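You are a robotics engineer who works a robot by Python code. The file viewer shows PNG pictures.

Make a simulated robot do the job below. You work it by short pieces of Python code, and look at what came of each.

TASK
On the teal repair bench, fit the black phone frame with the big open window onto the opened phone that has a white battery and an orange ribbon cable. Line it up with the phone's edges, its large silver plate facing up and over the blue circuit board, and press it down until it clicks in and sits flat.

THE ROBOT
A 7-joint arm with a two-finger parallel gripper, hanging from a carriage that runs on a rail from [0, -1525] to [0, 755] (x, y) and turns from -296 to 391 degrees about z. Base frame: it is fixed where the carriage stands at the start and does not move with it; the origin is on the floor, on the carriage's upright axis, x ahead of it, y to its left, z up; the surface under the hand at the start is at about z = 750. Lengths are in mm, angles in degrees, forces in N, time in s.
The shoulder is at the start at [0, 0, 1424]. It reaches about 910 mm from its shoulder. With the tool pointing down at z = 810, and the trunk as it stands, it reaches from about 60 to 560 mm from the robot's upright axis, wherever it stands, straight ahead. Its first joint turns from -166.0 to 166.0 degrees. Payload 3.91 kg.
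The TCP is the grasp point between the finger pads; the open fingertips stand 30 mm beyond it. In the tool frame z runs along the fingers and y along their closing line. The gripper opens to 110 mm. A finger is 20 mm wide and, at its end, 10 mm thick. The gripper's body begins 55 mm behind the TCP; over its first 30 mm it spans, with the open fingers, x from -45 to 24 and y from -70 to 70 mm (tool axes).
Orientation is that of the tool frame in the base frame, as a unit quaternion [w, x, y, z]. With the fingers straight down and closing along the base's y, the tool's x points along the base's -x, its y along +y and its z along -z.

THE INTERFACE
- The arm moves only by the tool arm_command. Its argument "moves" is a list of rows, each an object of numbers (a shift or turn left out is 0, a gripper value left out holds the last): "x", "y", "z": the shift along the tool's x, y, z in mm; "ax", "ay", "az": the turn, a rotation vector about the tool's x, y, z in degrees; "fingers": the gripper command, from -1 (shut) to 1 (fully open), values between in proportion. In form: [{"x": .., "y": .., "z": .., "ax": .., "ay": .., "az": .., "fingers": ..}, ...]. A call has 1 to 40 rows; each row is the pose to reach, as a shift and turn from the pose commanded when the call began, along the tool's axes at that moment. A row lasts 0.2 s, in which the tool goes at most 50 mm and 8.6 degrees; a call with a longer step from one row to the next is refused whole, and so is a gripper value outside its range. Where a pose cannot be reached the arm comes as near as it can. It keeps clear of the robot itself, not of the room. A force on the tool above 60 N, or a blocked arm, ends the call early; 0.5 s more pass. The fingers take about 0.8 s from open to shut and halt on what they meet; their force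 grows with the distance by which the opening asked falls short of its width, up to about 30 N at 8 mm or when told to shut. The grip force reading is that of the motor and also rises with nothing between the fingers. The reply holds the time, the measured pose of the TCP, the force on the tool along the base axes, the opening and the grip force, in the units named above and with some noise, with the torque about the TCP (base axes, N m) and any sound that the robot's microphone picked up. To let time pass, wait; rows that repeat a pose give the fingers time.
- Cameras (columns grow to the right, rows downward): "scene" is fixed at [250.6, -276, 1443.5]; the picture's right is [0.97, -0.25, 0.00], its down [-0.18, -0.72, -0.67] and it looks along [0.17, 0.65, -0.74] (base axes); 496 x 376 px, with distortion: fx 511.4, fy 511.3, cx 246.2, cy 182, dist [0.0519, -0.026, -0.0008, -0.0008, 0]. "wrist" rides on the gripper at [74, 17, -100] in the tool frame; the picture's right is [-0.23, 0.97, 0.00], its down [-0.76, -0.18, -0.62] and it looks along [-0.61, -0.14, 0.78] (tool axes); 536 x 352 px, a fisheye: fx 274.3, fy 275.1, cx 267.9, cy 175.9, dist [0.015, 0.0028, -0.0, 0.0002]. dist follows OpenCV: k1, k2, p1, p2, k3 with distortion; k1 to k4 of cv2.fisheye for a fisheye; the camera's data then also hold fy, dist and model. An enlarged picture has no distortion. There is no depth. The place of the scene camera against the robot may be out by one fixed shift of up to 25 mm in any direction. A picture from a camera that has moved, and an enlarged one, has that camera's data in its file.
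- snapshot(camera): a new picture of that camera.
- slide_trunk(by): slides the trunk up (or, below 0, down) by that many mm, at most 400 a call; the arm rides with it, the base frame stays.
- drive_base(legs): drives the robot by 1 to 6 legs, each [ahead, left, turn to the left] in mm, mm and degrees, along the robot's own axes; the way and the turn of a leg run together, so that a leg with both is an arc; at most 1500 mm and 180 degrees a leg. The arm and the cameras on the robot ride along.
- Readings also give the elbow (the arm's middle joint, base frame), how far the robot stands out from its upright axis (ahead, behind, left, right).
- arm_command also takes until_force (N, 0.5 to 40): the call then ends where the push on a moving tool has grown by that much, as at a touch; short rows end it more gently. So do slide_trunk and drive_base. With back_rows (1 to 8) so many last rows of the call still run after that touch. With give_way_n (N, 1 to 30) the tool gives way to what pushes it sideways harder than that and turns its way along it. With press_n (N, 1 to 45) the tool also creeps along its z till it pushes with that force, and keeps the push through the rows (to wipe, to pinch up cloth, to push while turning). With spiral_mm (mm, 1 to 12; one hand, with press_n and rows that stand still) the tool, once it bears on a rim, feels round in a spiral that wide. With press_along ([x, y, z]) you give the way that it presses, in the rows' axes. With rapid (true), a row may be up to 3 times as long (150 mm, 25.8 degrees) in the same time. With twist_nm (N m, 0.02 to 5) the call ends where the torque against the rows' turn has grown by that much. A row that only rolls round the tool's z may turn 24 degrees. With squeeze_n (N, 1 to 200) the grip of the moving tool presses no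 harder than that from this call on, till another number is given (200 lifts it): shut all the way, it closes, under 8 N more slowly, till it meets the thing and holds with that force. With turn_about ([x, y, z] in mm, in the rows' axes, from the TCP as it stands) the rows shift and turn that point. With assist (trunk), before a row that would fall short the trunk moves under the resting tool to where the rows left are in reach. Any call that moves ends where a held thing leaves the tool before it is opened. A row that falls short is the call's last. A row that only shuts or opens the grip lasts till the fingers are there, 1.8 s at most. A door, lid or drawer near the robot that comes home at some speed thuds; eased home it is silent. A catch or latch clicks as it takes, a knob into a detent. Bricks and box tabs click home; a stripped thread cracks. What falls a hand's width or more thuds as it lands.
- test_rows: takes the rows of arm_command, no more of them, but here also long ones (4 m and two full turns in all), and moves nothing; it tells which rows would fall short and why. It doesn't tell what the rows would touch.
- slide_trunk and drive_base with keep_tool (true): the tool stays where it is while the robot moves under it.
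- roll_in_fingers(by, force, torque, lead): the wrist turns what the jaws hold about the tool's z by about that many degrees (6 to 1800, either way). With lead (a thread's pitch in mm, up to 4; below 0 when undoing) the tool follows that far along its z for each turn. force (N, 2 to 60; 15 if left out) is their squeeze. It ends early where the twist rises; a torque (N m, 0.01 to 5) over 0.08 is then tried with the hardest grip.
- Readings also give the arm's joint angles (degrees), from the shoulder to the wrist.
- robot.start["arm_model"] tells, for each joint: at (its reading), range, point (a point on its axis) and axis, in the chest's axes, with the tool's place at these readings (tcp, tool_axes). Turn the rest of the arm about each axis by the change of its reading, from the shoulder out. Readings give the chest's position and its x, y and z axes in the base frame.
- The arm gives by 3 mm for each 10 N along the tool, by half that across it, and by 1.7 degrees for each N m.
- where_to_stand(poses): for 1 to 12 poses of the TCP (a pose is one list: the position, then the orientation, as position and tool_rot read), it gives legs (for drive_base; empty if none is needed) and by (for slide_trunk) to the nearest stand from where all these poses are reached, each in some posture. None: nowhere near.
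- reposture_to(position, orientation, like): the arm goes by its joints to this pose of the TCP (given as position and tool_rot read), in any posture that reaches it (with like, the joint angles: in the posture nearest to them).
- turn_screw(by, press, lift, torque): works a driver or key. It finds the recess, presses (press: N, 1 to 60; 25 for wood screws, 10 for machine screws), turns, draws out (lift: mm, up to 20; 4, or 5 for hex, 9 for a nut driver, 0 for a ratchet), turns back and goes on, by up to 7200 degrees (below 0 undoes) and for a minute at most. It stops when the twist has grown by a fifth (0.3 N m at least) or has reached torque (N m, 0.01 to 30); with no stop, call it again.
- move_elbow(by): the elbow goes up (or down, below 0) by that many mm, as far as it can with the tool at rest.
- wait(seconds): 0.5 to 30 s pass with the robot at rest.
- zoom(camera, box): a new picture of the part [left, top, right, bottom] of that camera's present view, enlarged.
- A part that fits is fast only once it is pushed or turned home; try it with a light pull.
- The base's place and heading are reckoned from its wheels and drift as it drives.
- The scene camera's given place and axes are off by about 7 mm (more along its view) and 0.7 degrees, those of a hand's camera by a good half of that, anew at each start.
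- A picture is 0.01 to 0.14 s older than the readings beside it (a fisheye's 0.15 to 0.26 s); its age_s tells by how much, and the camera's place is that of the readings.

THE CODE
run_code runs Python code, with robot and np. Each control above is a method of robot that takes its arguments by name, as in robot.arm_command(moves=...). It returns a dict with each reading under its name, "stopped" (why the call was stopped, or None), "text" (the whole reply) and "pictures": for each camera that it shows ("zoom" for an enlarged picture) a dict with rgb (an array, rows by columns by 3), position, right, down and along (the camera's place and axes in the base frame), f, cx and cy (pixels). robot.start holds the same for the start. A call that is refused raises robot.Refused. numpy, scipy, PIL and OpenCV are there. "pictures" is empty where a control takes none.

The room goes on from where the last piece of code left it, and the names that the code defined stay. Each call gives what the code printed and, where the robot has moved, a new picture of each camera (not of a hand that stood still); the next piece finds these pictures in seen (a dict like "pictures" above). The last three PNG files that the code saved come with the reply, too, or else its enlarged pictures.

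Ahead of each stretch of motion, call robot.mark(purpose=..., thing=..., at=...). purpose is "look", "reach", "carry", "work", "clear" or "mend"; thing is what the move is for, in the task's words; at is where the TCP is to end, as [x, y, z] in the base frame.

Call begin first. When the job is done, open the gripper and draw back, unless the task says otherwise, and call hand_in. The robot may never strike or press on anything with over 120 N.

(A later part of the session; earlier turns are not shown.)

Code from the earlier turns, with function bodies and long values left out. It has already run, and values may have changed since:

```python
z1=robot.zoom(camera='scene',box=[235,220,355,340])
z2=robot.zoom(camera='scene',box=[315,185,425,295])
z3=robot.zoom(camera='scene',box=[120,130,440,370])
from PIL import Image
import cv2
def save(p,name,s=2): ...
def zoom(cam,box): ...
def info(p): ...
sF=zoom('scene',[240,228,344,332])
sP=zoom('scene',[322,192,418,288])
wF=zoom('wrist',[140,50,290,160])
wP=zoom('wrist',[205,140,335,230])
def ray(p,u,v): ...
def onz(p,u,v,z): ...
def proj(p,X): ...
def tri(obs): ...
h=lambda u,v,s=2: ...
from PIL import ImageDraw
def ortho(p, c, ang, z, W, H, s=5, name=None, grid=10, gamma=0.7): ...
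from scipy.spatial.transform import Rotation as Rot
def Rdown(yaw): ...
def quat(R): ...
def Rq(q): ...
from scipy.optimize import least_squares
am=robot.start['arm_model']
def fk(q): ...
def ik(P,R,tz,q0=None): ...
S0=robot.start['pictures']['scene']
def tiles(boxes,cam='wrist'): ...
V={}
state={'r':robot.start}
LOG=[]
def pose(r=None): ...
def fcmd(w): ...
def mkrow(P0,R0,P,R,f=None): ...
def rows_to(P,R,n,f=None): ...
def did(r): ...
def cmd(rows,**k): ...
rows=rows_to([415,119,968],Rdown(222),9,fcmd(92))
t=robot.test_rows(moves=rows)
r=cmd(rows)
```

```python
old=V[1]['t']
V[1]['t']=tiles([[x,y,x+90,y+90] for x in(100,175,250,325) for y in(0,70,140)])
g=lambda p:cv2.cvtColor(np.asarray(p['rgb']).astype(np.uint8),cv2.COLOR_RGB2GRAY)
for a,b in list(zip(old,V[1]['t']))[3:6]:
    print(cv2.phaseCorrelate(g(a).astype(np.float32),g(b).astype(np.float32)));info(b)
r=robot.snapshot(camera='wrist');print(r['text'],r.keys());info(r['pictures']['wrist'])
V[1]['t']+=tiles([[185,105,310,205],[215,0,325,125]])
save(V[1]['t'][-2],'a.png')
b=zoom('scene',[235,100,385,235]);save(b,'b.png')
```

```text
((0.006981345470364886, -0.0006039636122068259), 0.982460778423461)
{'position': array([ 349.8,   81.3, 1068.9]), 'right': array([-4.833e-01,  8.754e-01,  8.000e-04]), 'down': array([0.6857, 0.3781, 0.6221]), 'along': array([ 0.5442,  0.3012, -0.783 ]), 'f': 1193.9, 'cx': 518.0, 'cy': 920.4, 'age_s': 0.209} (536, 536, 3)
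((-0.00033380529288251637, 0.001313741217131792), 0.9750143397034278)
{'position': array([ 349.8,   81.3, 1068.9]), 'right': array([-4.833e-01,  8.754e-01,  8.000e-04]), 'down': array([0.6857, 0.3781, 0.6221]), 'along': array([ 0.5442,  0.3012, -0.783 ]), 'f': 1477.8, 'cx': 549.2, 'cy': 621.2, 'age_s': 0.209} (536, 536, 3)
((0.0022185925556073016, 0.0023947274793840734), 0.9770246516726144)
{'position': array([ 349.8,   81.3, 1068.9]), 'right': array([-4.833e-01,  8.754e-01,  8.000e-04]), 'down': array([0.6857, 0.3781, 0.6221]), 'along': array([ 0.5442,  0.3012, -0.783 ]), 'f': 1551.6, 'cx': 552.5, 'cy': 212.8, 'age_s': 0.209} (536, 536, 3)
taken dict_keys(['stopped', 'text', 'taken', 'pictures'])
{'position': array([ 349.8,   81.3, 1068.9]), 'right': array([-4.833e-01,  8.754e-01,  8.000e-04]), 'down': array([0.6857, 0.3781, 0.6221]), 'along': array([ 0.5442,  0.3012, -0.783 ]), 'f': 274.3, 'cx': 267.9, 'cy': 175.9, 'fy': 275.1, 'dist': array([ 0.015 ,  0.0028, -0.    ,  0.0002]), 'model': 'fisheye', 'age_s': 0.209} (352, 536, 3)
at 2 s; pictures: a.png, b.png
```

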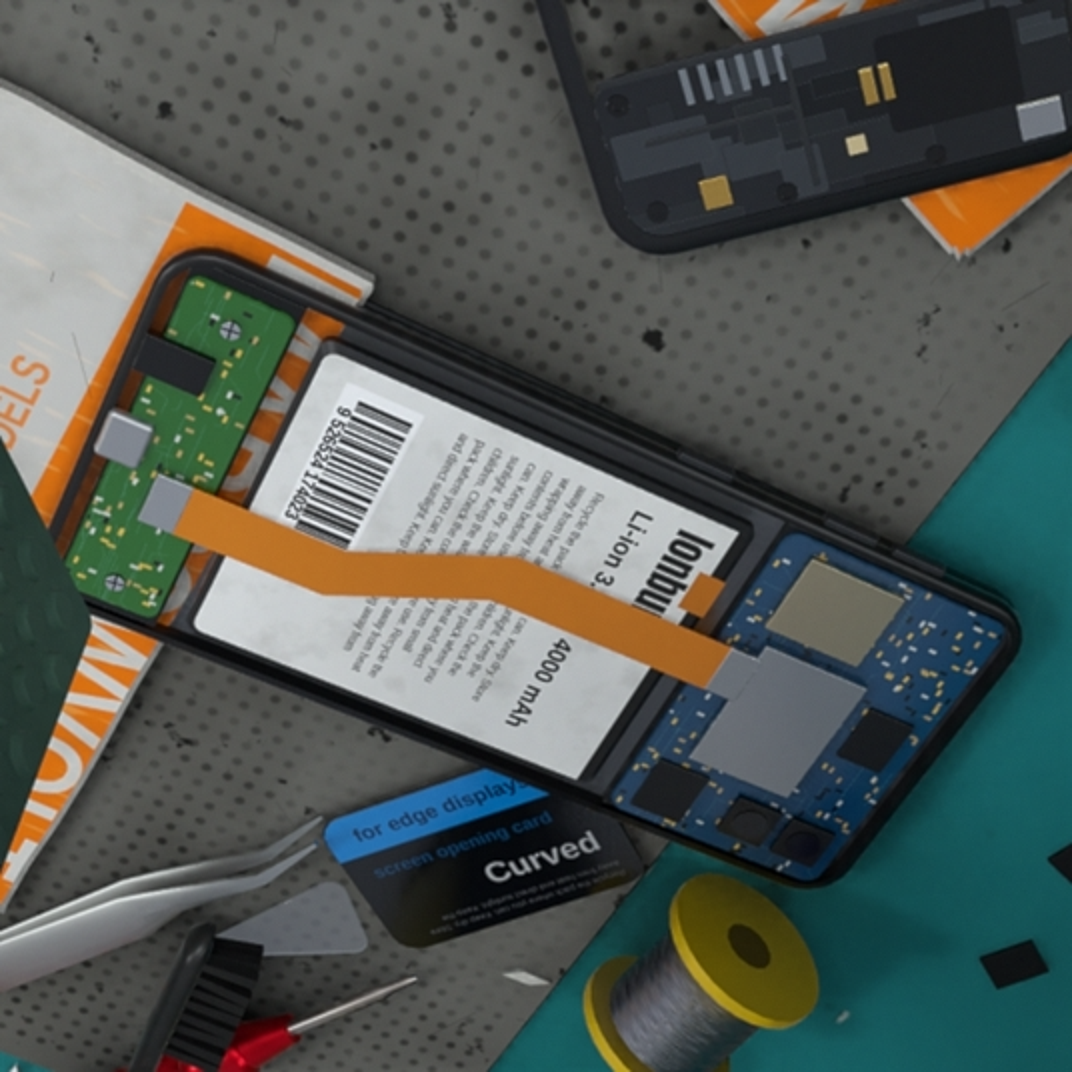

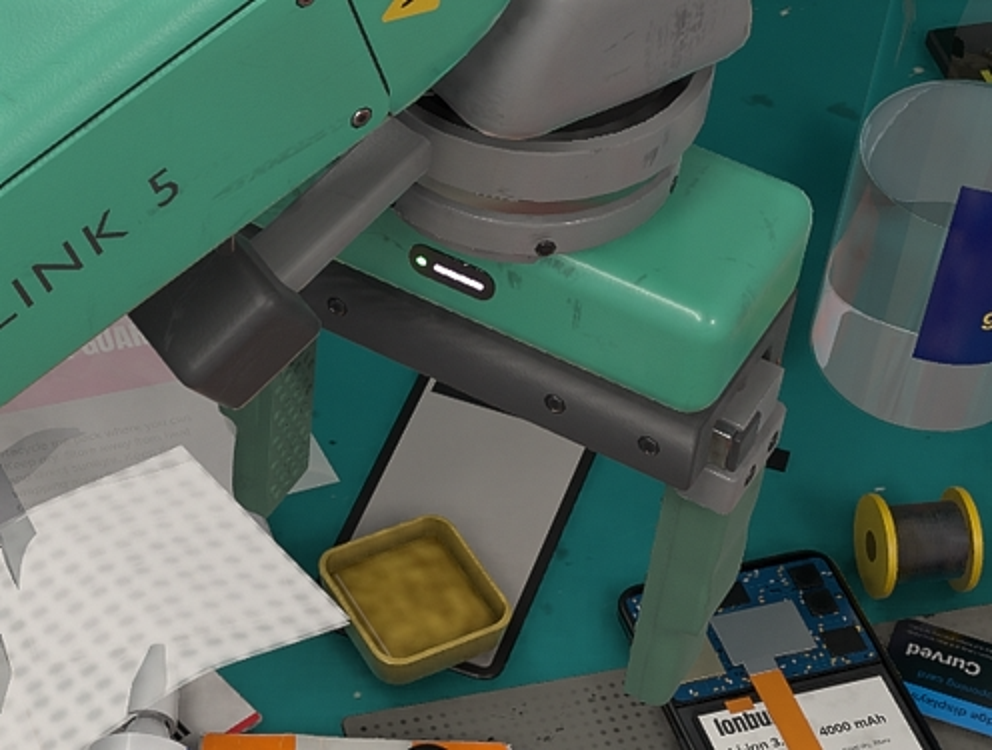

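```python
r=did(robot.slide_trunk(by=-140))
V[2]=dict(r=r,t=tiles([[x,y,x+100,y+100] for x in(100,175,250,325) for y in(0,65,130)]))
V[2]['t']+=tiles([[170,0,370,200]])
info(V[2]['t'][-1])
save(V[2]['t'][-1],'a.png')
```

```text
time_s: 4.6
position: [415.0, 118.5, 829.1]
tool_rot: [-0.001, -0.359, 0.933, 0.0]
contact_force: [0.3, 0.3, -1.1]
moment: [-0.01, -0.03, -0.03]
grip_width: 91.8
gripper_force: 0.1
joint angles: [-17.1, 10.1, 1.4, 101.8, -0.2, -111.9, -26.4]
elbow: [93.5, 27.1, 942.2]
trunk travel left (down, up): [-206.0, 374.0]
robot x, y, heading: [4.0, 0.5, 0.1]
stands out: [471.0, 94.0, 176.0, 94.0]
chest position: [-0.0, -0.9, 1285.0]
chest axes: [[1.0, 0.0, 0.0], [0.0, 1.0, 0.0], [0.0, 0.0, 1.0]]
{'position': array([350.4,  81.7, 927.8]), 'right': array([-4.830e-01,  8.756e-01, -2.000e-04]), 'down': array([0.6854, 0.3781, 0.6222]), 'along': array([ 0.5449,  0.3005, -0.7828]), 'f': 605.1, 'cx': 261.6, 'cy': 475.5, 'age_s': 0.225} (536, 536, 3)
at 5 s; pictures: scene, wrist, a.png
```

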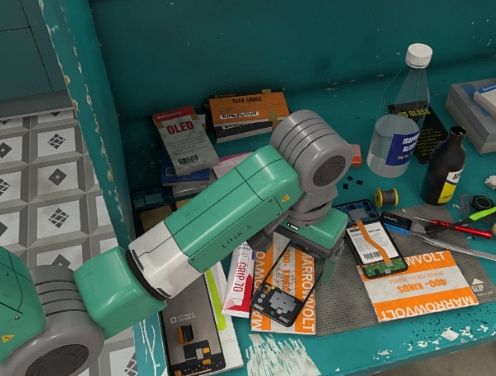

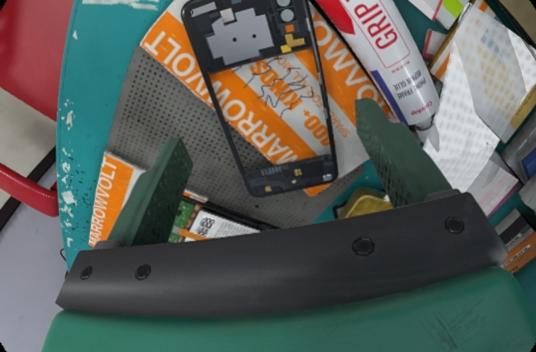

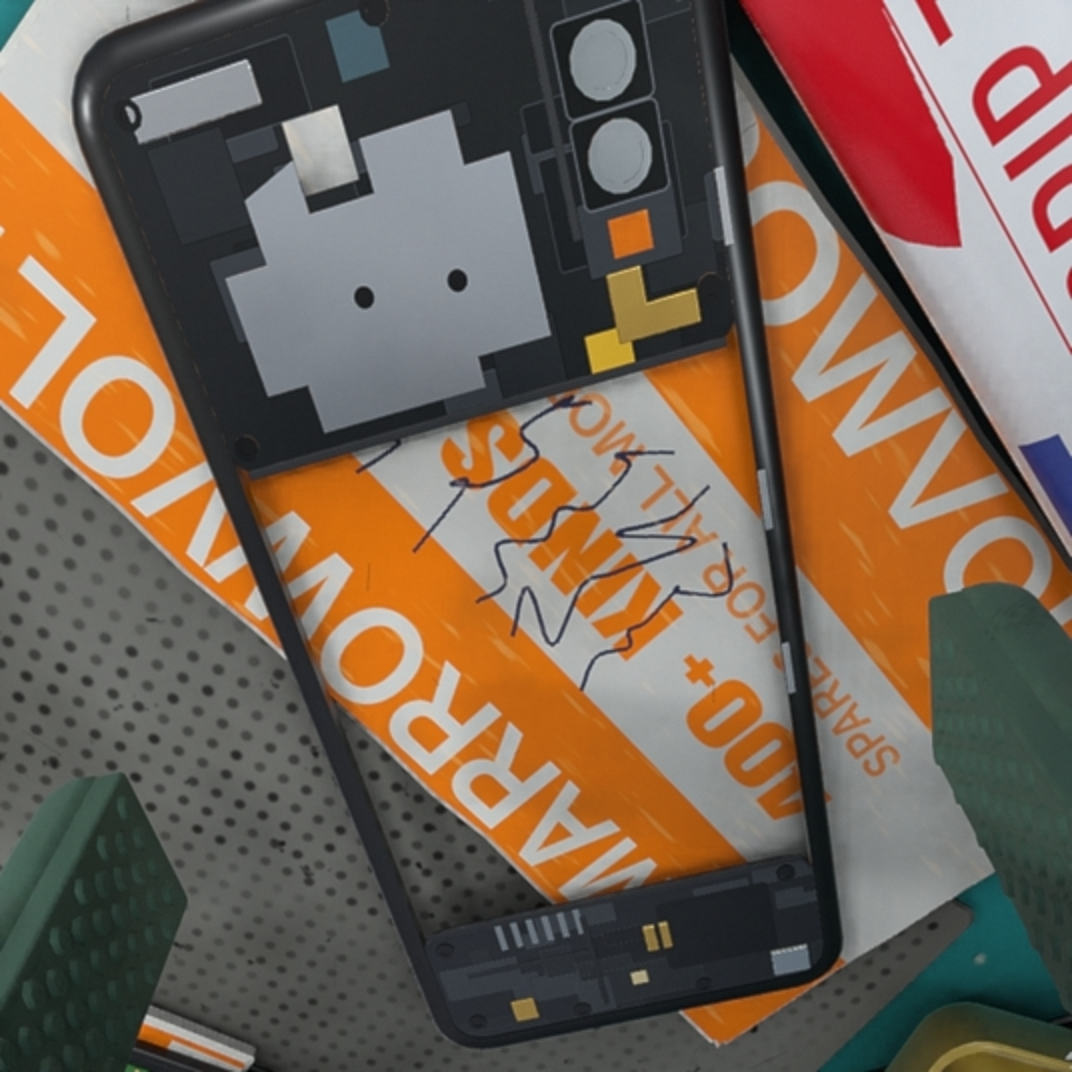

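```python
def mosaic(ts,c,ang,z,W,H,s):
    a=np.radians(ang);ex=np.array([np.cos(a),np.sin(a),0]);ey=np.array([-np.sin(a),np.cos(a),0])
    us=(np.arange(int(W*s))+.5)/s-W/2; vs=H/2-(np.arange(int(H*s))+.5)/s
    U,Vv=np.meshgrid(us,vs)
    X=np.array([c[0],c[1],z])+U[...,None]*ex+Vv[...,None]*ey
    acc=np.zeros(U.shape+(3,));ws=np.zeros(U.shape)
    for p in ts:
        q=proj(p,X).astype(np.float32);hh,ww=p['rgb'].shape[:2]
        m=np.minimum(np.minimum(q[...,0],ww-1-q[...,0]),np.minimum(q[...,1],hh-1-q[...,1]))
        w=np.clip((m-2)/40,0,1)*(p['f']/1000)**4
        if w.max()<=0:continue
        im=cv2.remap(np.asarray(p['rgb']).astype(np.uint8),q[...,0],q[...,1],cv2.INTER_CUBIC)
        acc+=im*w[...,None];ws+=w
    return (acc/np.maximum(ws,1e-9)[...,None]).clip(0,255).astype(np.uint8),X,ws>0
def camR(p):
    M=np.array([p['right'],p['down'],p['along']],float).T;u,_,vt=np.linalg.svd(M);return u@vt
def norm_xy(p,X):
    c=np.linalg.solve(np.array([p['right'],p['down'],p['along']],float).T,np.asarray(X)-p['position']);return c[:2]/c[2]
V['s']=dict(t=[sF,sP,z1['pictures']['zoom'],z2['pictures']['zoom'],z3['pictures']['zoom']]+tiles([[x,y,x+80,y+60] for x in(235,295,355) for y in(245,285)]+[[345,195,425,255]],'scene'))
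C0=(480,130);WW,HH,SS=340,260,5
M={k:mosaic(V[k]['t'],C0,0,754,WW,HH,SS) for k in V}
Image.fromarray(np.vstack([np.hstack([M[0][0],M[1][0]]),np.hstack([M[2][0],M['s'][0]])])).resize((1700,1300)).save('m.png')
```

```text
at 5 s; pictures: m.png
```

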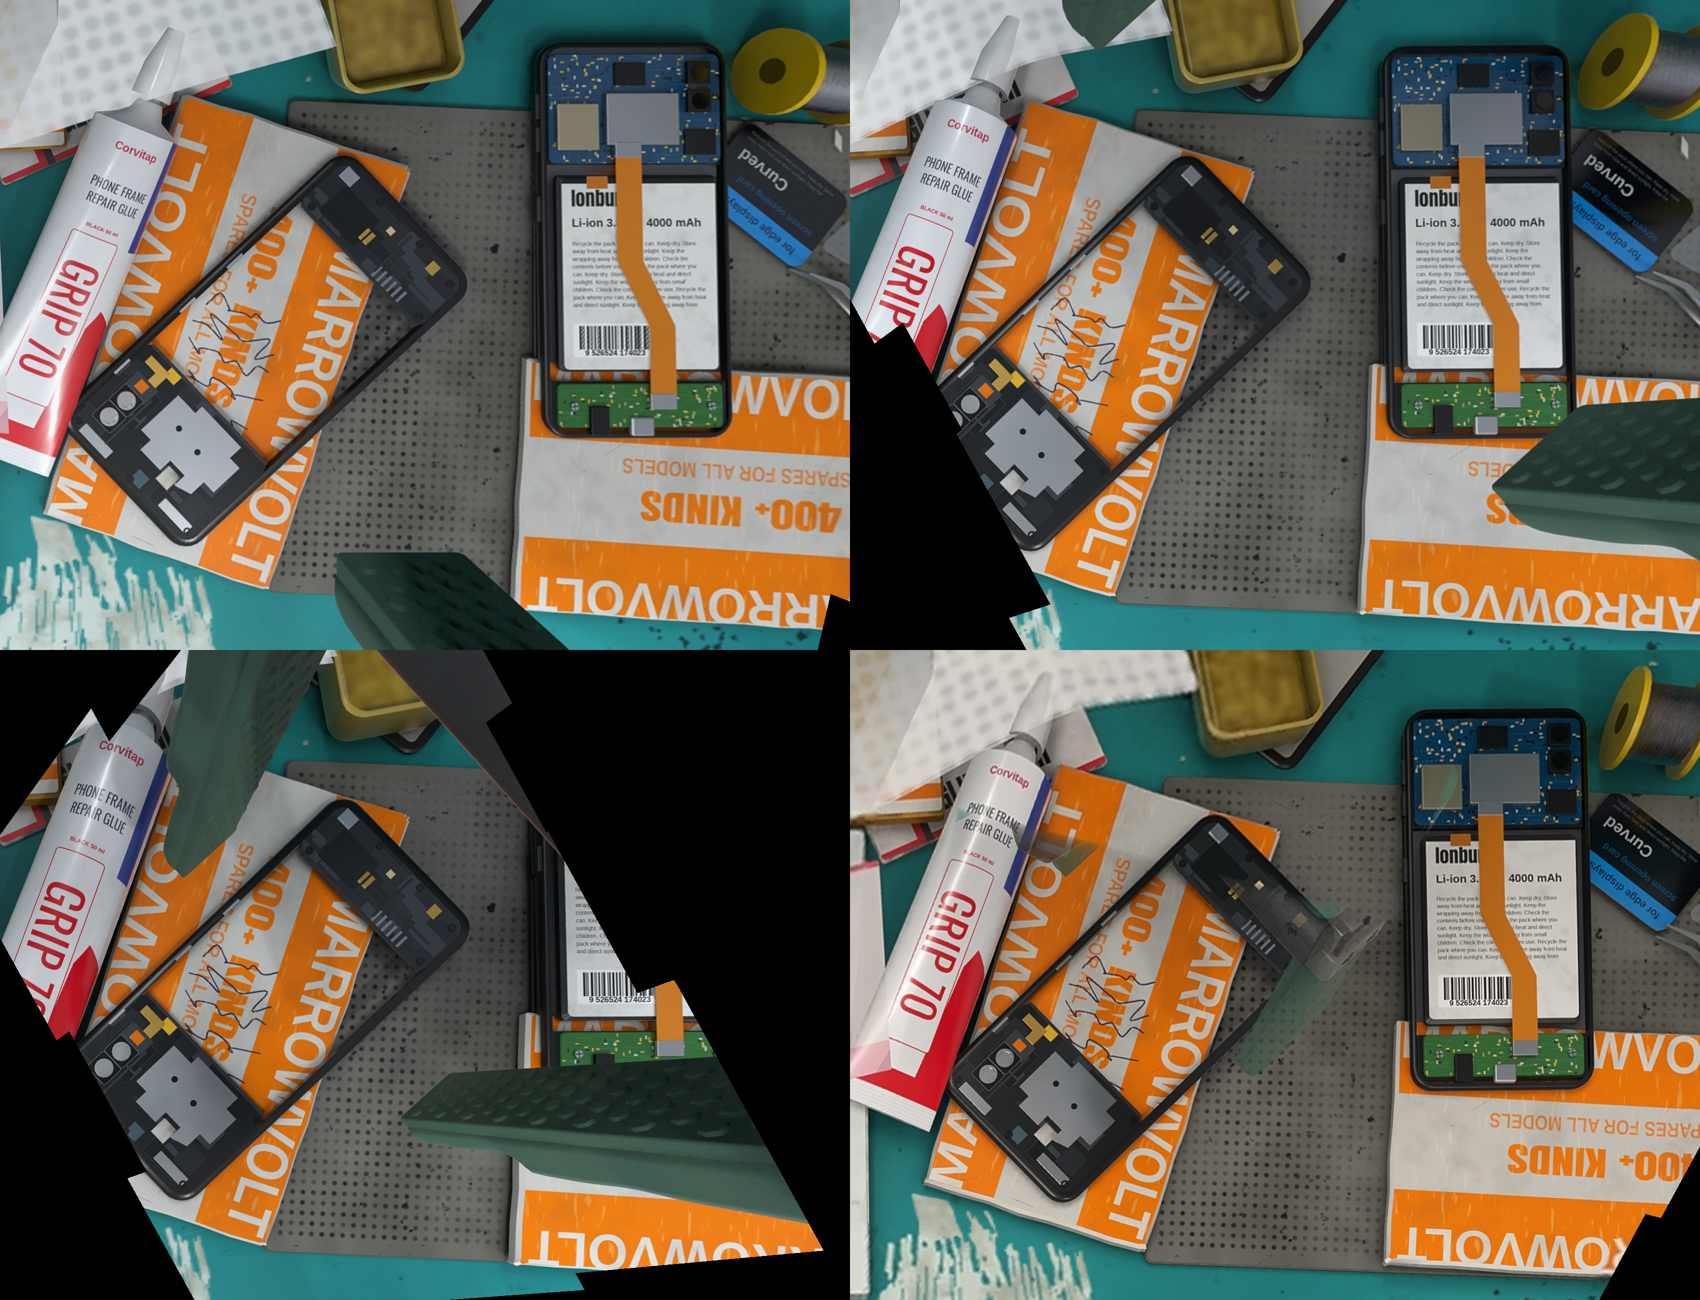

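```python
V['s']['t']=V['s']['t'][:5]+[V['s']['t'][i] for i in(6,8,10)]
M['s']=mosaic(V['s']['t'],C0,0,754,WW,HH,SS)
def gray(im): 
    gq=cv2.cvtColor(im,cv2.COLOR_RGB2GRAY);return (255*(gq/255.)**.7).astype(np.uint8)
sift=cv2.SIFT_create(6000)
def homog(a,b):
    ka,da=sift.detectAndCompute(a,None);kb,db=sift.detectAndCompute(b,None)
    ms=[m for m,n in cv2.BFMatcher().knnMatch(da,db,k=2) if m.distance<.7*n.distance]
    A=np.float32([ka[m.queryIdx].pt for m in ms]);B=np.float32([kb[m.trainIdx].pt for m in ms])
    Hm,inl=cv2.findHomography(A,B,cv2.RANSAC,5);return Hm
def ncc(a,b,x,y,hw=13,sr=16,th=.88):
    x=int(x);y=int(y)
    if min(x,y)<hw+sr or x>=a.shape[1]-hw-sr or y>=a.shape[0]-hw-sr:return None
    T=a[y-hw:y+hw+1,x-hw:x+hw+1];S=b[y-hw-sr:y+hw+sr+1,x-hw-sr:x+hw+sr+1]
    if (S==0).sum()>20 or (T==0).sum()>5:return None
    c=cv2.matchTemplate(S,T,cv2.TM_CCOEFF_NORMED);j,i=np.unravel_index(c.argmax(),c.shape)
    if c[j,i]<th or i in(0,2*sr) or j in(0,2*sr):return None
    c2=c.copy();c2[max(0,j-5):j+6,max(0,i-5):i+6]=-1
    if c2.max()>c[j,i]-.06:return None
    n=c[j-1:j+2,i-1:i+2].astype(float)
    gr=np.array([n[1,2]-n[1,0],n[2,1]-n[0,1]])/2
    Hs=np.array([[n[1,2]-2*n[1,1]+n[1,0],(n[2,2]-n[2,0]-n[0,2]+n[0,0])/4],[0,n[2,1]-2*n[1,1]+n[0,1]]]);Hs[1,0]=Hs[0,1]
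    d=-np.linalg.solve(Hs,gr)
    if abs(d).max()>1:return None
    return x+i-sr+d[0],y+j-sr+d[1]
def pix2X(x,y): return np.array([C0[0]+(x+.5)/SS-WW/2,C0[1]+HH/2-(y+.5)/SS,754])
G0=cv2.GaussianBlur(gray(M[0][0]),(0,0),.8)
corn=cv2.goodFeaturesToTrack(G0,1500,.004,14,blockSize=7)[:,0]
tracks=[{0:norm_xy(V[0]['t'][0],pix2X(*c))} for c in corn]
def addview(k,mask=None):
    Gk=cv2.GaussianBlur(gray(M[k][0]),(0,0),1.0);Hm=homog(G0,Gk)
    Wk=cv2.warpPerspective(Gk,Hm,G0.shape[::-1],flags=cv2.WARP_INVERSE_MAP|cv2.INTER_CUBIC);n=0
    for c,t in zip(corn,tracks):
        t.pop(k,None)
        if mask and not mask(pix2X(*c)):continue
        m=ncc(G0,Wk,*c)
        if m is None:continue
        q=Hm@np.r_[m,1];t[k]=norm_xy(V[k]['t'][0],pix2X(*(q[:2]/q[2])));n+=1
    print(k,n)
for k in(1,2,'s'):addview(k)
def campose(k,x,keys):
    p=V[k]['t'][0];R=camR(p);C=np.array(p['position'],float);i=keys.index(k);d=x[6+6*i:12+6*i]
    if k!='s':
        C=C+R@x[:3];R=R@Rot.from_rotvec(np.radians(x[3:6])).as_matrix()
    return C+d[:3],Rot.from_rotvec(np.radians(d[3:])).as_matrix()@R
def BA(keys,minv=3):
    idx=[i for i,t in enumerate(tracks) if sum(k in t for k in keys)>=minv]
    O=np.array([[tracks[i].get(k,[0,0]) for k in keys] for i in idx]);Wt=np.array([[k in tracks[i] for k in keys] for i in idx],float)
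    def solve(x):
        cs=[campose(k,x,keys) for k in keys];A=0;b=0;Ms=[]
        for j,(C,R) in enumerate(cs):
            d=np.c_[O[:,j],np.ones(len(O))]@R.T;d/=np.linalg.norm(d,axis=1)[:,None]
            Mm=(np.eye(3)-d[:,:,None]*d[:,None,:])*Wt[:,j,None,None];A=A+Mm;b=b+Mm@C;Ms.append(Mm)
        X=np.linalg.solve(A,b[...,None])[...,0]
        return X,np.stack([np.einsum('nij,nj->ni',Mm,X-C) for Mm,(C,R) in zip(Ms,cs)],1)
    sig=np.r_[[2.5]*3,[.3]*3,np.concatenate([[20]*3+[1]*3 if k=='s' else [.5]*3+[.06]*3 for k in keys])]
    x=np.zeros(len(sig));keep=np.ones(len(O),bool)
    for th in(.6,.25,.13,None):
        s=least_squares(lambda x:np.r_[solve(x)[1][keep].ravel()/.06,x/sig],x);x=s.x
        X,e=solve(x);e=np.linalg.norm(e,axis=2).max(1)
        if th:keep=e<max(th,np.percentile(e,50))
    sd=np.sqrt(np.diag(np.linalg.inv(s.jac.T@s.jac)))
    print('n',keep.sum(),len(keep),'med',np.median(e).round(3));print(x.reshape(-1,6).round(2));print(sd[:6].round(2))
    return x,X[keep],np.array(idx)[keep]
keys=[0,1,2,'s'];xb,XB,IB=BA(keys)
def showz(name):
    I=Image.fromarray((M[0][0]*.6).astype(np.uint8));D=ImageDraw.Draw(I)
    for X,i in zip(XB,IB):
        D.ellipse([corn[i][0]-1,corn[i][1]-1,corn[i][0]+1,corn[i][1]+1],fill=(255,0,0));D.text(tuple(corn[i]),'%.1f'%(X[2]-750),fill=(0,255,0))
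    I.save(name)
showz('m.png')
```

```text
1 642
2 331
s 551
n 444 500 med 0.035
[[-1.350e+00  3.860e+00  3.270e+00 -2.000e-02 -9.000e-02  2.000e-02]
 [-3.000e-02 -2.800e-01 -1.000e-02  1.000e-02  3.000e-02  8.000e-02]
 [ 1.000e-01  7.800e-01 -5.500e-01 -3.000e-02 -1.000e-02 -1.500e-01]
 [-6.000e-02 -5.000e-01  5.500e-01  4.000e-02 -2.000e-02  6.000e-02]
 [-1.117e+01  1.510e+00  9.220e+00  6.000e-02  5.000e-02 -4.400e-01]]
[1.19 1.79 2.06 0.09 0.18 0.21]
at 5 s; pictures: m.png
```

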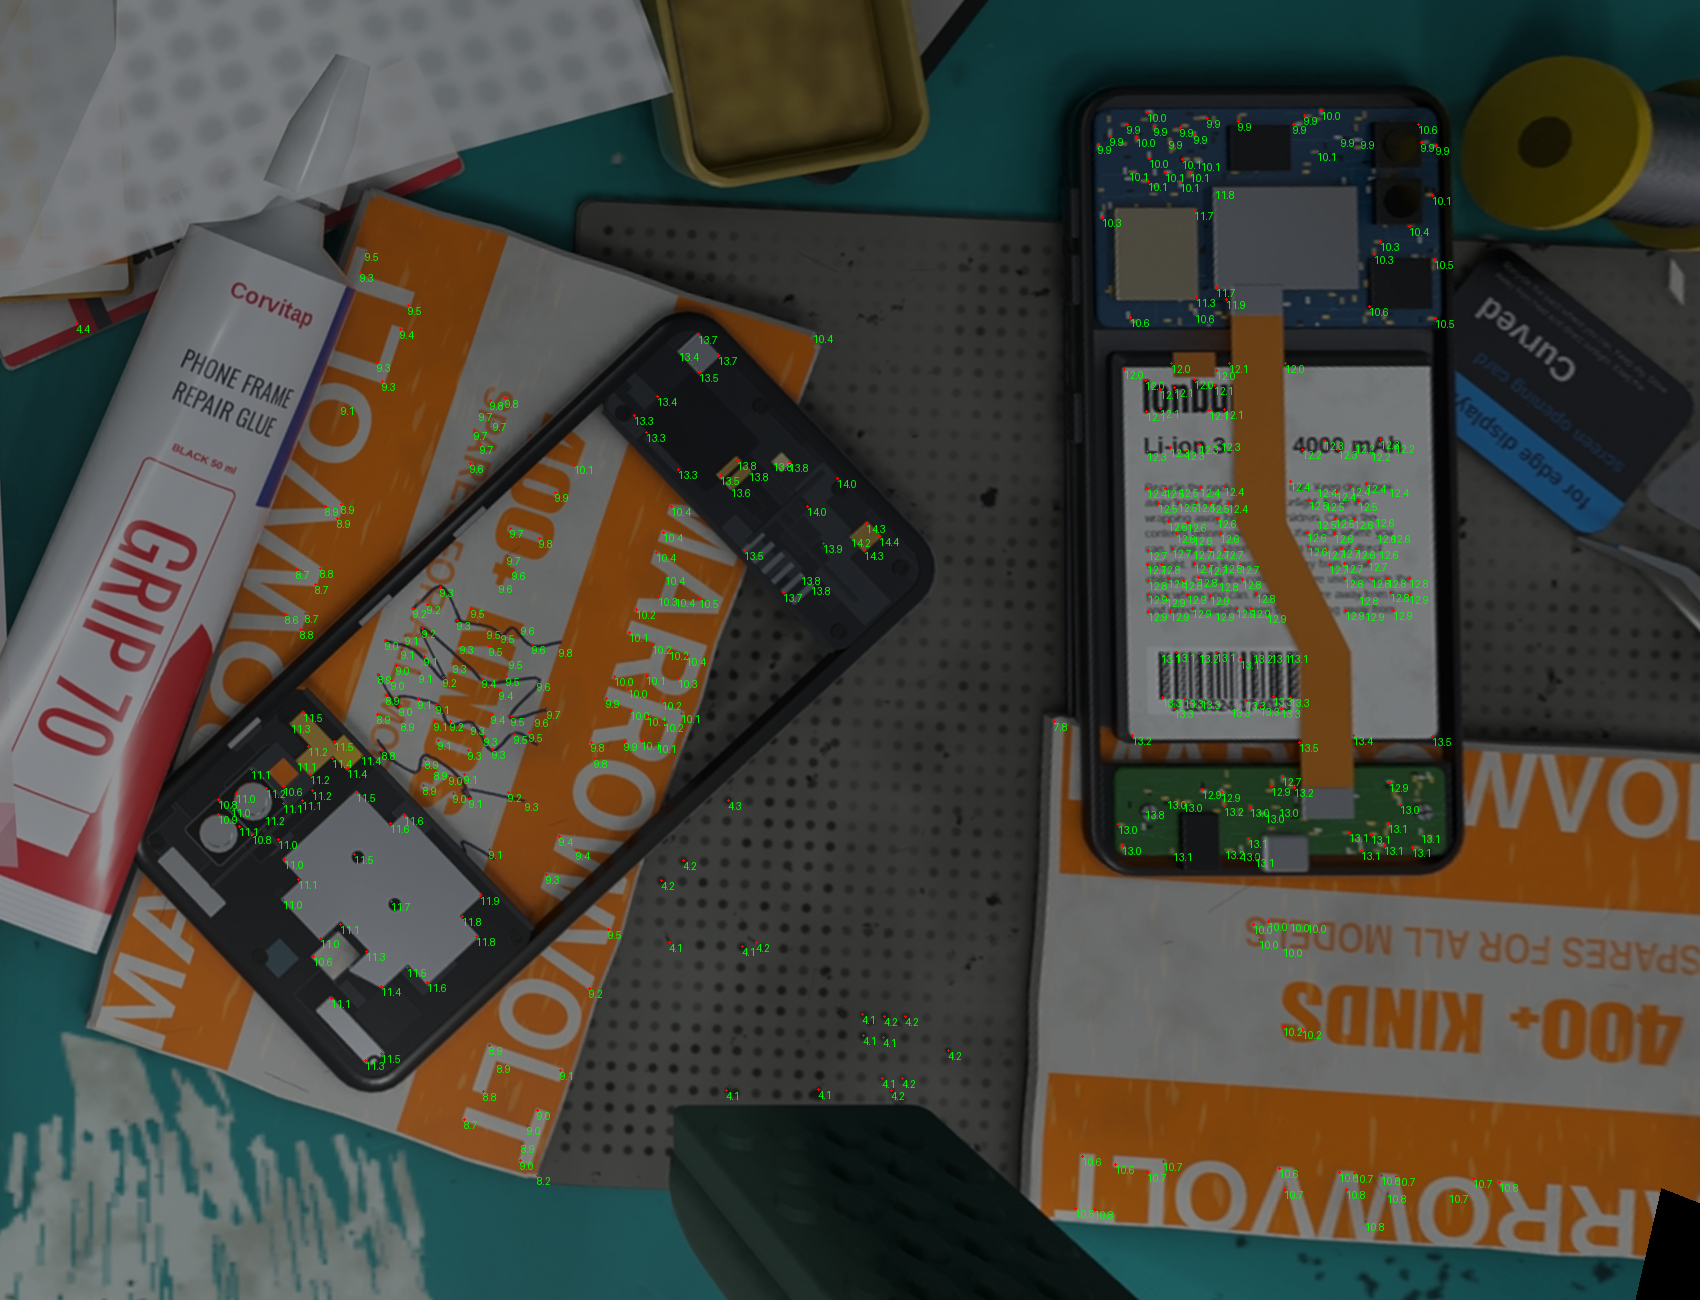

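```python
np.set_printoptions(suppress=True,linewidth=150)
fl=zoom('wrist',[150,125,210,185]);fr=zoom('wrist',[340,88,400,148])
save(fl,'a.png');save(fr,'b.png');info(fl);info(fr)
```

```text
{'position': array([350.4,  81.7, 927.8]), 'right': array([-0.483 ,  0.8756, -0.0002]), 'down': array([0.6854, 0.3781, 0.6222]), 'along': array([ 0.5449,  0.3005, -0.7828]), 'f': 1999.5, 'cx': 944.1, 'cy': 431.9, 'age_s': 0.225} (536, 536, 3)
{'position': array([350.4,  81.7, 927.8]), 'right': array([-0.483 ,  0.8756, -0.0002]), 'down': array([0.6854, 0.3781, 0.6222]), 'along': array([ 0.5449,  0.3005, -0.7828]), 'f': 1982.3, 'cx': -534.3, 'cy': 725.7, 'age_s': 0.225} (536, 536, 3)
at 5 s; pictures: a.png, b.png
```

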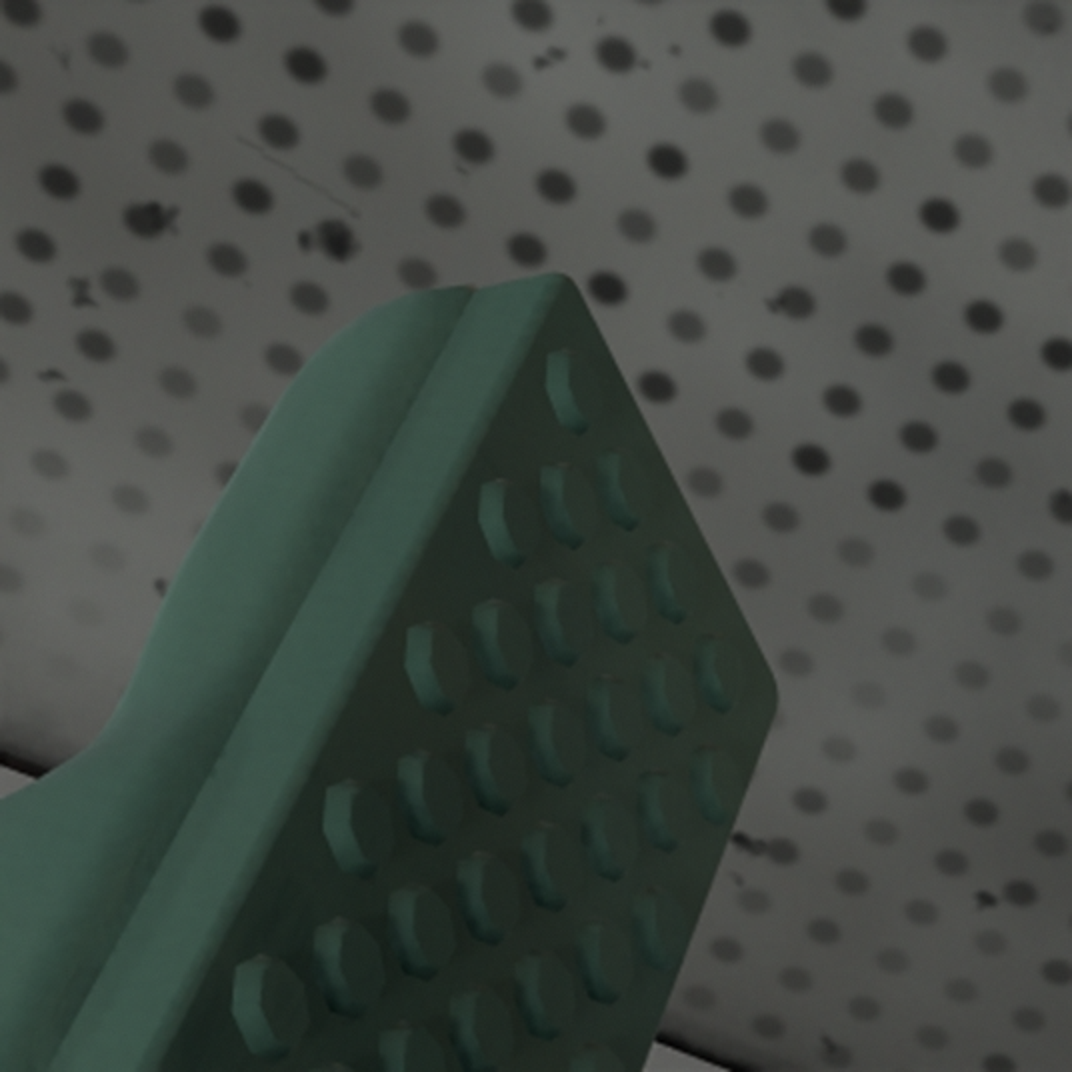

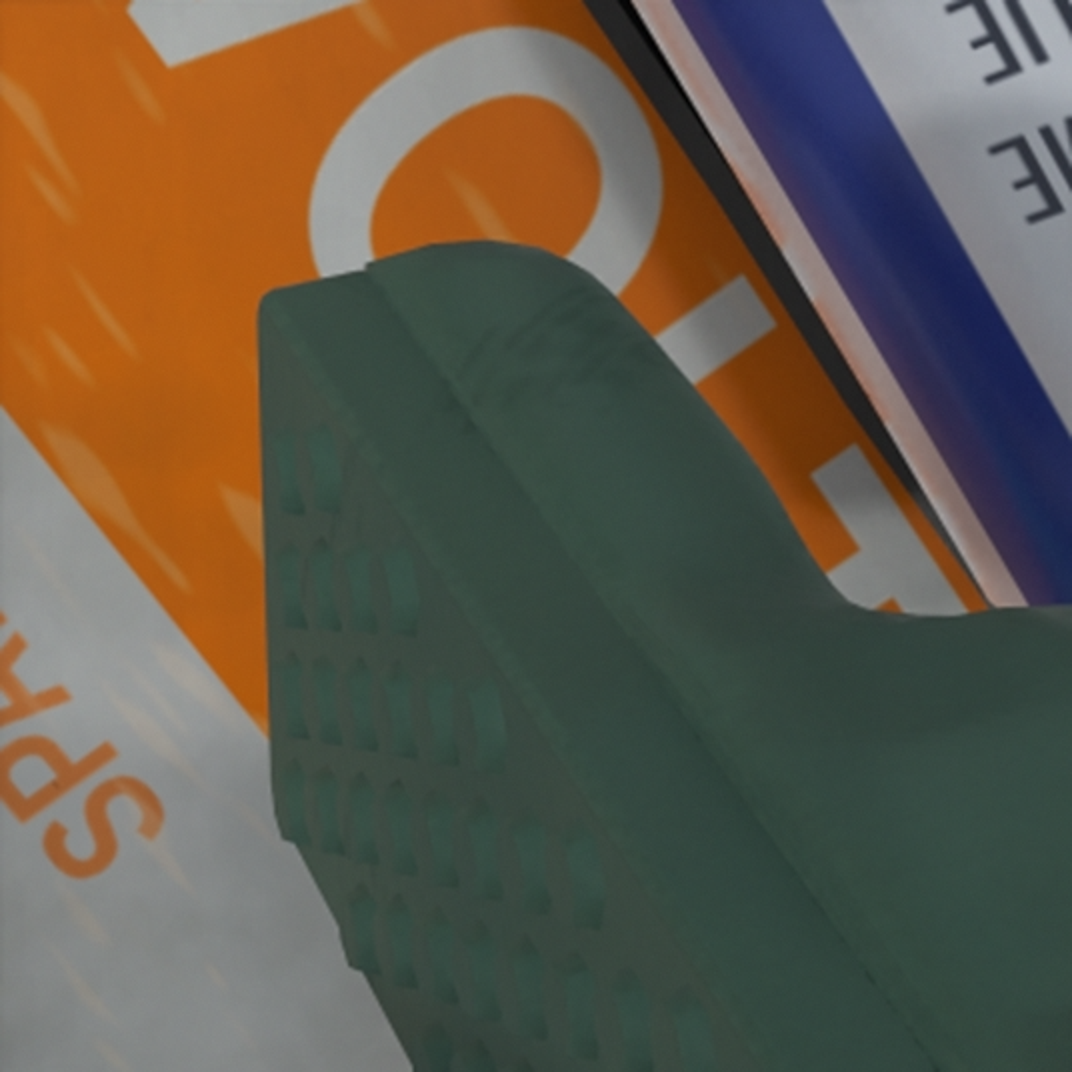

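```python
Rtc_all=[];ptc_all=[]
for k in(0,1,2):
    P,R=pose(V[k]['r']);p=V[k]['t'][0]
    Rtc_all.append(R.T@camR(p));ptc_all.append(R.T@(p['position']-P));print(ptc_all[-1].round(2),Rot.from_matrix(Rtc_all[-1]).as_rotvec(degrees=True).round(2))
Rtc0=Rot.from_matrix(Rtc_all).mean().as_matrix()
def nxy(p,u,v): u,v=h(u,v);return np.array([(u-p['cx'])/p['f'],(v-p['cy'])/p['f']])
fobs=np.array([nxy(fl,568,270),nxy(fl,782,695),nxy(fr,258,296),nxy(fr,274,812)])
def fres(x):
    a,gg=x[6],x[7];Xs=np.array([[a,-gg,30],[-a,-gg,30],[a,gg,30],[-a,gg,30]])
    R=Rtc0@Rot.from_rotvec(np.radians(x[3:6])).as_matrix();c=(Xs-x[:3])@R
    return np.r_[((c[:,:2]/c[:,2:]-fobs)/.0007).ravel(),(x[3:6]-xb[3:6])/[.1,.2,.2],(a-10)/.5,(gg-46.3)/.25]
s=least_squares(fres,np.r_[74,17,-100,0,0,0,10,46]);print(s.x.round(2),s.fun.round(1))
print('BA cam in tool',(np.array([73.5,17,-99.7])+Rtc0@xb[:3]).round(2))
```

```text
[  72.4    17.7  -100.06] [-27.34 -34.62  98.66]
[ 73.12  17.99 -99.37] [-27.3  -34.65  98.87]
[ 72.79  16.06 -98.55] [-27.4  -34.61  98.81]
[ 69.15  16.49 -94.3   -0.02  -0.14  -0.08   9.69  46.32] [-0.3 -0.5  0.4  0.7  0.3  0.5 -0.4 -0.7 -0.  -0.2 -0.5 -0.6  0.1]
BA cam in tool [ 68.89  14.53 -99.55]
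at 5 s; pictures: none, as the robot has not moved
```

```python
xf=s.x.copy()
def toolcam(p,x=None):
    x=xf if x is None else x
    R=Rtc0@Rot.from_rotvec(np.radians(x[3:6])).as_matrix();q=dict(p);F=np.diag([1,-1,-1.])
    R=F@R;q.update(position=F@x[:3],right=R[:,0],down=R[:,1],along=R[:,2]);return q
ims=[]
for ts,gg in((V[0]['t'],109.9/2),([fl,fr],91.8/2)):
    ims.append(np.hstack([mosaic([toolcam(p) for p in ts],(0,sg*gg),0,-30,30,16,20)[0] for sg in(1,-1)]))
im=(255*(np.vstack(ims)/255.)**.6).astype(np.uint8)
im[160::320,::6]=(255,0,0);im[::6,100::200]=(255,0,0)
Image.fromarray(im).save('a.png')
def cor(k,x=None):
    C,R=campose(k,xb,keys);out=[]
    for p in V[k]['t']:
        q=dict(p);q.update(position=C,right=R[:,0],down=R[:,1],along=R[:,2]);out.append(q)
    return out
def inframe(ts,O,R):
    out=[]
    for p in ts:
        q=dict(p);q.update(position=R.T@(p['position']-O),right=R.T@p['right'],down=R.T@p['down'],along=R.T@p['along']);out.append(q)
    return out
def plane(X):
    keep=np.ones(len(X),bool)
    for i in range(4):
        A=np.c_[X[:,:2]-X[:,:2].mean(0),np.ones(len(X))];c=np.linalg.lstsq(A[keep],X[keep,2],rcond=None)[0];e=A@c-X[:,2];keep=abs(e)<max(.08,2*np.median(abs(e))*1.5)
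    return c,X[:,:2].mean(0),e[keep].std()
def axes(yaw,sl):
    n=np.array([-sl[0],-sl[1],1]);n/=np.linalg.norm(n);a=np.radians(yaw);x=np.array([np.cos(a),np.sin(a),sl[0]*np.cos(a)+sl[1]*np.sin(a)]);x/=np.linalg.norm(x);return np.array([x,np.cross(n,x),n]).T
L=(XB-[415,120,0])@axes(42,(0,0))
mF=(abs(L[:,1])<35)&(((L[:,0]>-76)&(L[:,0]<-38))|((L[:,0]>54)&(L[:,0]<76)))
mB=(abs(L[:,1])<32)&(L[:,0]>-28)&(L[:,0]<45)
mP=(abs(XB[:,0]-560)<30)&(abs(XB[:,1]-148)<32)
mM=(abs(XB[:,0]-485)<35)&(XB[:,1]<110)&(XB[:,2]<756)
for n,m in(('frame',mF),('bag',mB),('batt',mP),('mat',mM)):print(n,m.sum(),plane(XB[m]))
```

```text
Traceback (most recent call last):
  File "code15", line 29, in <module>
    L=(XB-[415,120,0])@axes(42,(0,0))
                       ~~~~^^^^^^^^^^
  File "code15", line 28, in axes
    n=np.array([-sl[0],-sl[1],1]);n/=np.linalg.norm(n);a=np.radians(yaw);x=np.array([np.cos(a),np.sin(a),sl[0]*np.cos(a)+sl[1]*np.sin(a)]);x/=np.linalg.norm(x);return np.array([x,np.cross(n,x),n]).T
                                  ^^^^^^^^^^^^^^^^^^^^
numpy._core._exceptions._UFuncOutputCastingError: Cannot cast ufunc 'divide' output from dtype('float64') to dtype('int64') with casting rule 'same_kind'
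at 5 s; pictures: a.png
```

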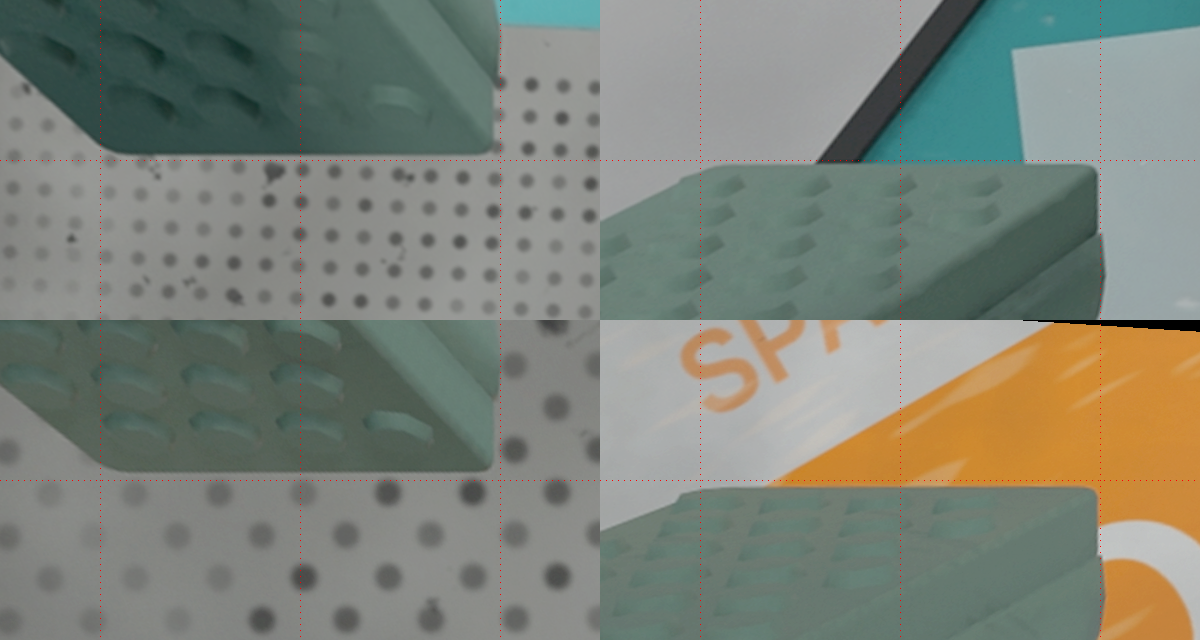

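```python
def axes(yaw,sl):
    n=np.array([-sl[0],-sl[1],1.]);n/=np.linalg.norm(n);a=np.radians(yaw);x=np.array([np.cos(a),np.sin(a),sl[0]*np.cos(a)+sl[1]*np.sin(a)]);x/=np.linalg.norm(x);return np.array([x,np.cross(n,x),n]).T
xf[:3]=[70.1,16.7,-96.0]
ptc0=np.array([73.6,17.1,-99.6])
def BA(keys,minv=3):
    idx=[i for i,t in enumerate(tracks) if sum(k in t for k in keys)>=minv]
    O=np.array([[tracks[i].get(k,[0,0]) for k in keys] for i in idx]);Wt=np.array([[k in tracks[i] for k in keys] for i in idx],float)
    cx=np.array([pix2X(*corn[i]) for i in idx])
    def solve(x):
        cs=[campose(k,x,keys) for k in keys];A=0;b=0;Ms=[]
        for j,(C,R) in enumerate(cs):
            d=np.c_[O[:,j],np.ones(len(O))]@R.T;d/=np.linalg.norm(d,axis=1)[:,None]
            Mm=(np.eye(3)-d[:,:,None]*d[:,None,:])*Wt[:,j,None,None];A=A+Mm;b=b+Mm@C;Ms.append(Mm)
        X=np.linalg.solve(A,b[...,None])[...,0]
        return X,np.stack([np.einsum('nij,nj->ni',Mm,X-C) for Mm,(C,R) in zip(Ms,cs)],1)
    sig=np.r_[[.6]*3,[.2]*3,np.concatenate([[20]*3+[1]*3 if k=='s' else [.6]*3+[.08]*3 for k in keys])]
    x0=np.zeros(len(sig));x0[:3]=Rtc0.T@(xf[:3]-ptc0);x0[3:6]=xf[3:6]
    def extra(x):
        out=[]
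        for k in keys:
            if k=='s':continue
            P,R=pose(V[k]['r']);i=keys.index(k)
            out.append((V[k]['t'][0]['position']+x[6+6*i:9+6*i]-(P+R@ptc0))/.6)
        return np.concatenate(out)
    x=x0.copy();keep=np.ones(len(O),bool)
    for th in(.6,.25,.13,None):
        s=least_squares(lambda x:np.r_[solve(x)[1][keep].ravel()/.06,(x-x0)/sig,extra(x)],x);x=s.x
        X,e=solve(x);e=np.linalg.norm(e,axis=2).max(1)
        if th:keep=e<max(th,np.percentile(e,50))
    print('n',keep.sum(),len(keep),'med',np.median(e).round(3));print(x.reshape(-1,6).round(2));print('cam in tool',(ptc0+Rtc0@x[:3]).round(2))
    return x,X[keep],np.array(idx)[keep]
xb,XB,IB=BA(keys)
L=(XB-[415,120,0])@axes(42,(0,0))
mF=(abs(L[:,1])<35)&(((L[:,0]>-72)&(L[:,0]<-36))|((L[:,0]>57)&(L[:,0]<76)))
mB=(abs(L[:,1])<32)&(L[:,0]>-24)&(L[:,0]<45)
mP=(abs(XB[:,0]-560)<30)&(abs(XB[:,1]-148)<32)
mM=(abs(XB[:,0]-485)<35)&(XB[:,1]<110)&(XB[:,2]<753)
PL={}
for n,m in(('frame',mF),('bag',mB),('batt',mP),('mat',mM)):PL[n]=plane(XB[m]);print(n,m.sum(),PL[n])
def pz(pl,x,y):return pl[0][2]+pl[0][:2]@(np.array([x,y])-pl[1])
OF=np.array([418.,120,pz(PL['frame'],418,120)]);RF=axes(222,PL['frame'][0])
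def gridimg(im,W,H,s,gamma=.55,step=10,c=(0,0)):
    I=Image.fromarray((255*(im/255.)**gamma).astype(np.uint8));D=ImageDraw.Draw(I)
    xs=np.arange(np.ceil((c[0]-W/2)/step)*step,c[0]+W/2,step);ys=np.arange(np.ceil((c[1]-H/2)/step)*step,c[1]+H/2,step)
    for x in xs:
        px=(x-c[0]+W/2)*s;D.text((px,0),'%d'%x,fill=(255,0,255))
        for y in ys:
            py=(H/2-y+c[1])*s;D.line([px-2,py,px+2,py],fill=(0,255,0));D.line([px,py-2,px,py+2],fill=(0,255,0))
    for y in ys:D.text((0,(H/2-y+c[1])*s),'%d'%y,fill=(255,0,255))
    return I
for k,n in((0,'a'),(2,'b'),('s','c')):
    ts=inframe(cor(k),OF,RF);print(k,ts[0]['position'].round(1))
    gridimg(mosaic(ts,(0,0),0,0,180,100,8)[0],180,100,8).save(n+'.png')
print(OF)
```

```text
n 444 500 med 0.035
[[  0.05   1.08   5.47   0.01  -0.19   0.12]
 [ -0.77  -0.85   0.13  -0.     0.02   0.07]
 [ -0.05   0.74  -0.4   -0.02   0.01  -0.16]
 [ -0.3   -0.57   0.67   0.05  -0.01   0.05]
 [-13.4    2.64   6.12   0.05   0.08  -0.58]]
cam in tool [ 69.45  16.18 -95.99]
frame 54 (array([  0.02417351,   0.00539349, 758.69234018]), array([403.38204017, 114.12652349]), np.float64(0.09600431937153246))
bag 91 (array([  0.02300485,   0.00698585, 756.1587363 ]), array([415.24193601, 123.5433562 ]), np.float64(0.028124992984488294))
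batt 114 (array([ -0.00121881,  -0.02124278, 759.21762274]), array([557.08100291, 148.36542486]), np.float64(0.026015263204687434))
mat 14 (array([  0.00196542,   0.00319775, 750.74057764]), array([481.05548563,  53.39196935]), np.float64(0.028949763987845368))
0 [  18.  -155.6  317.8]
2 [ 68.7 -13.6 167.5]
s [382.6 179.8 696.8]
[418.        120.        759.0773862]
at 5 s; pictures: a.png, b.png, c.png
```

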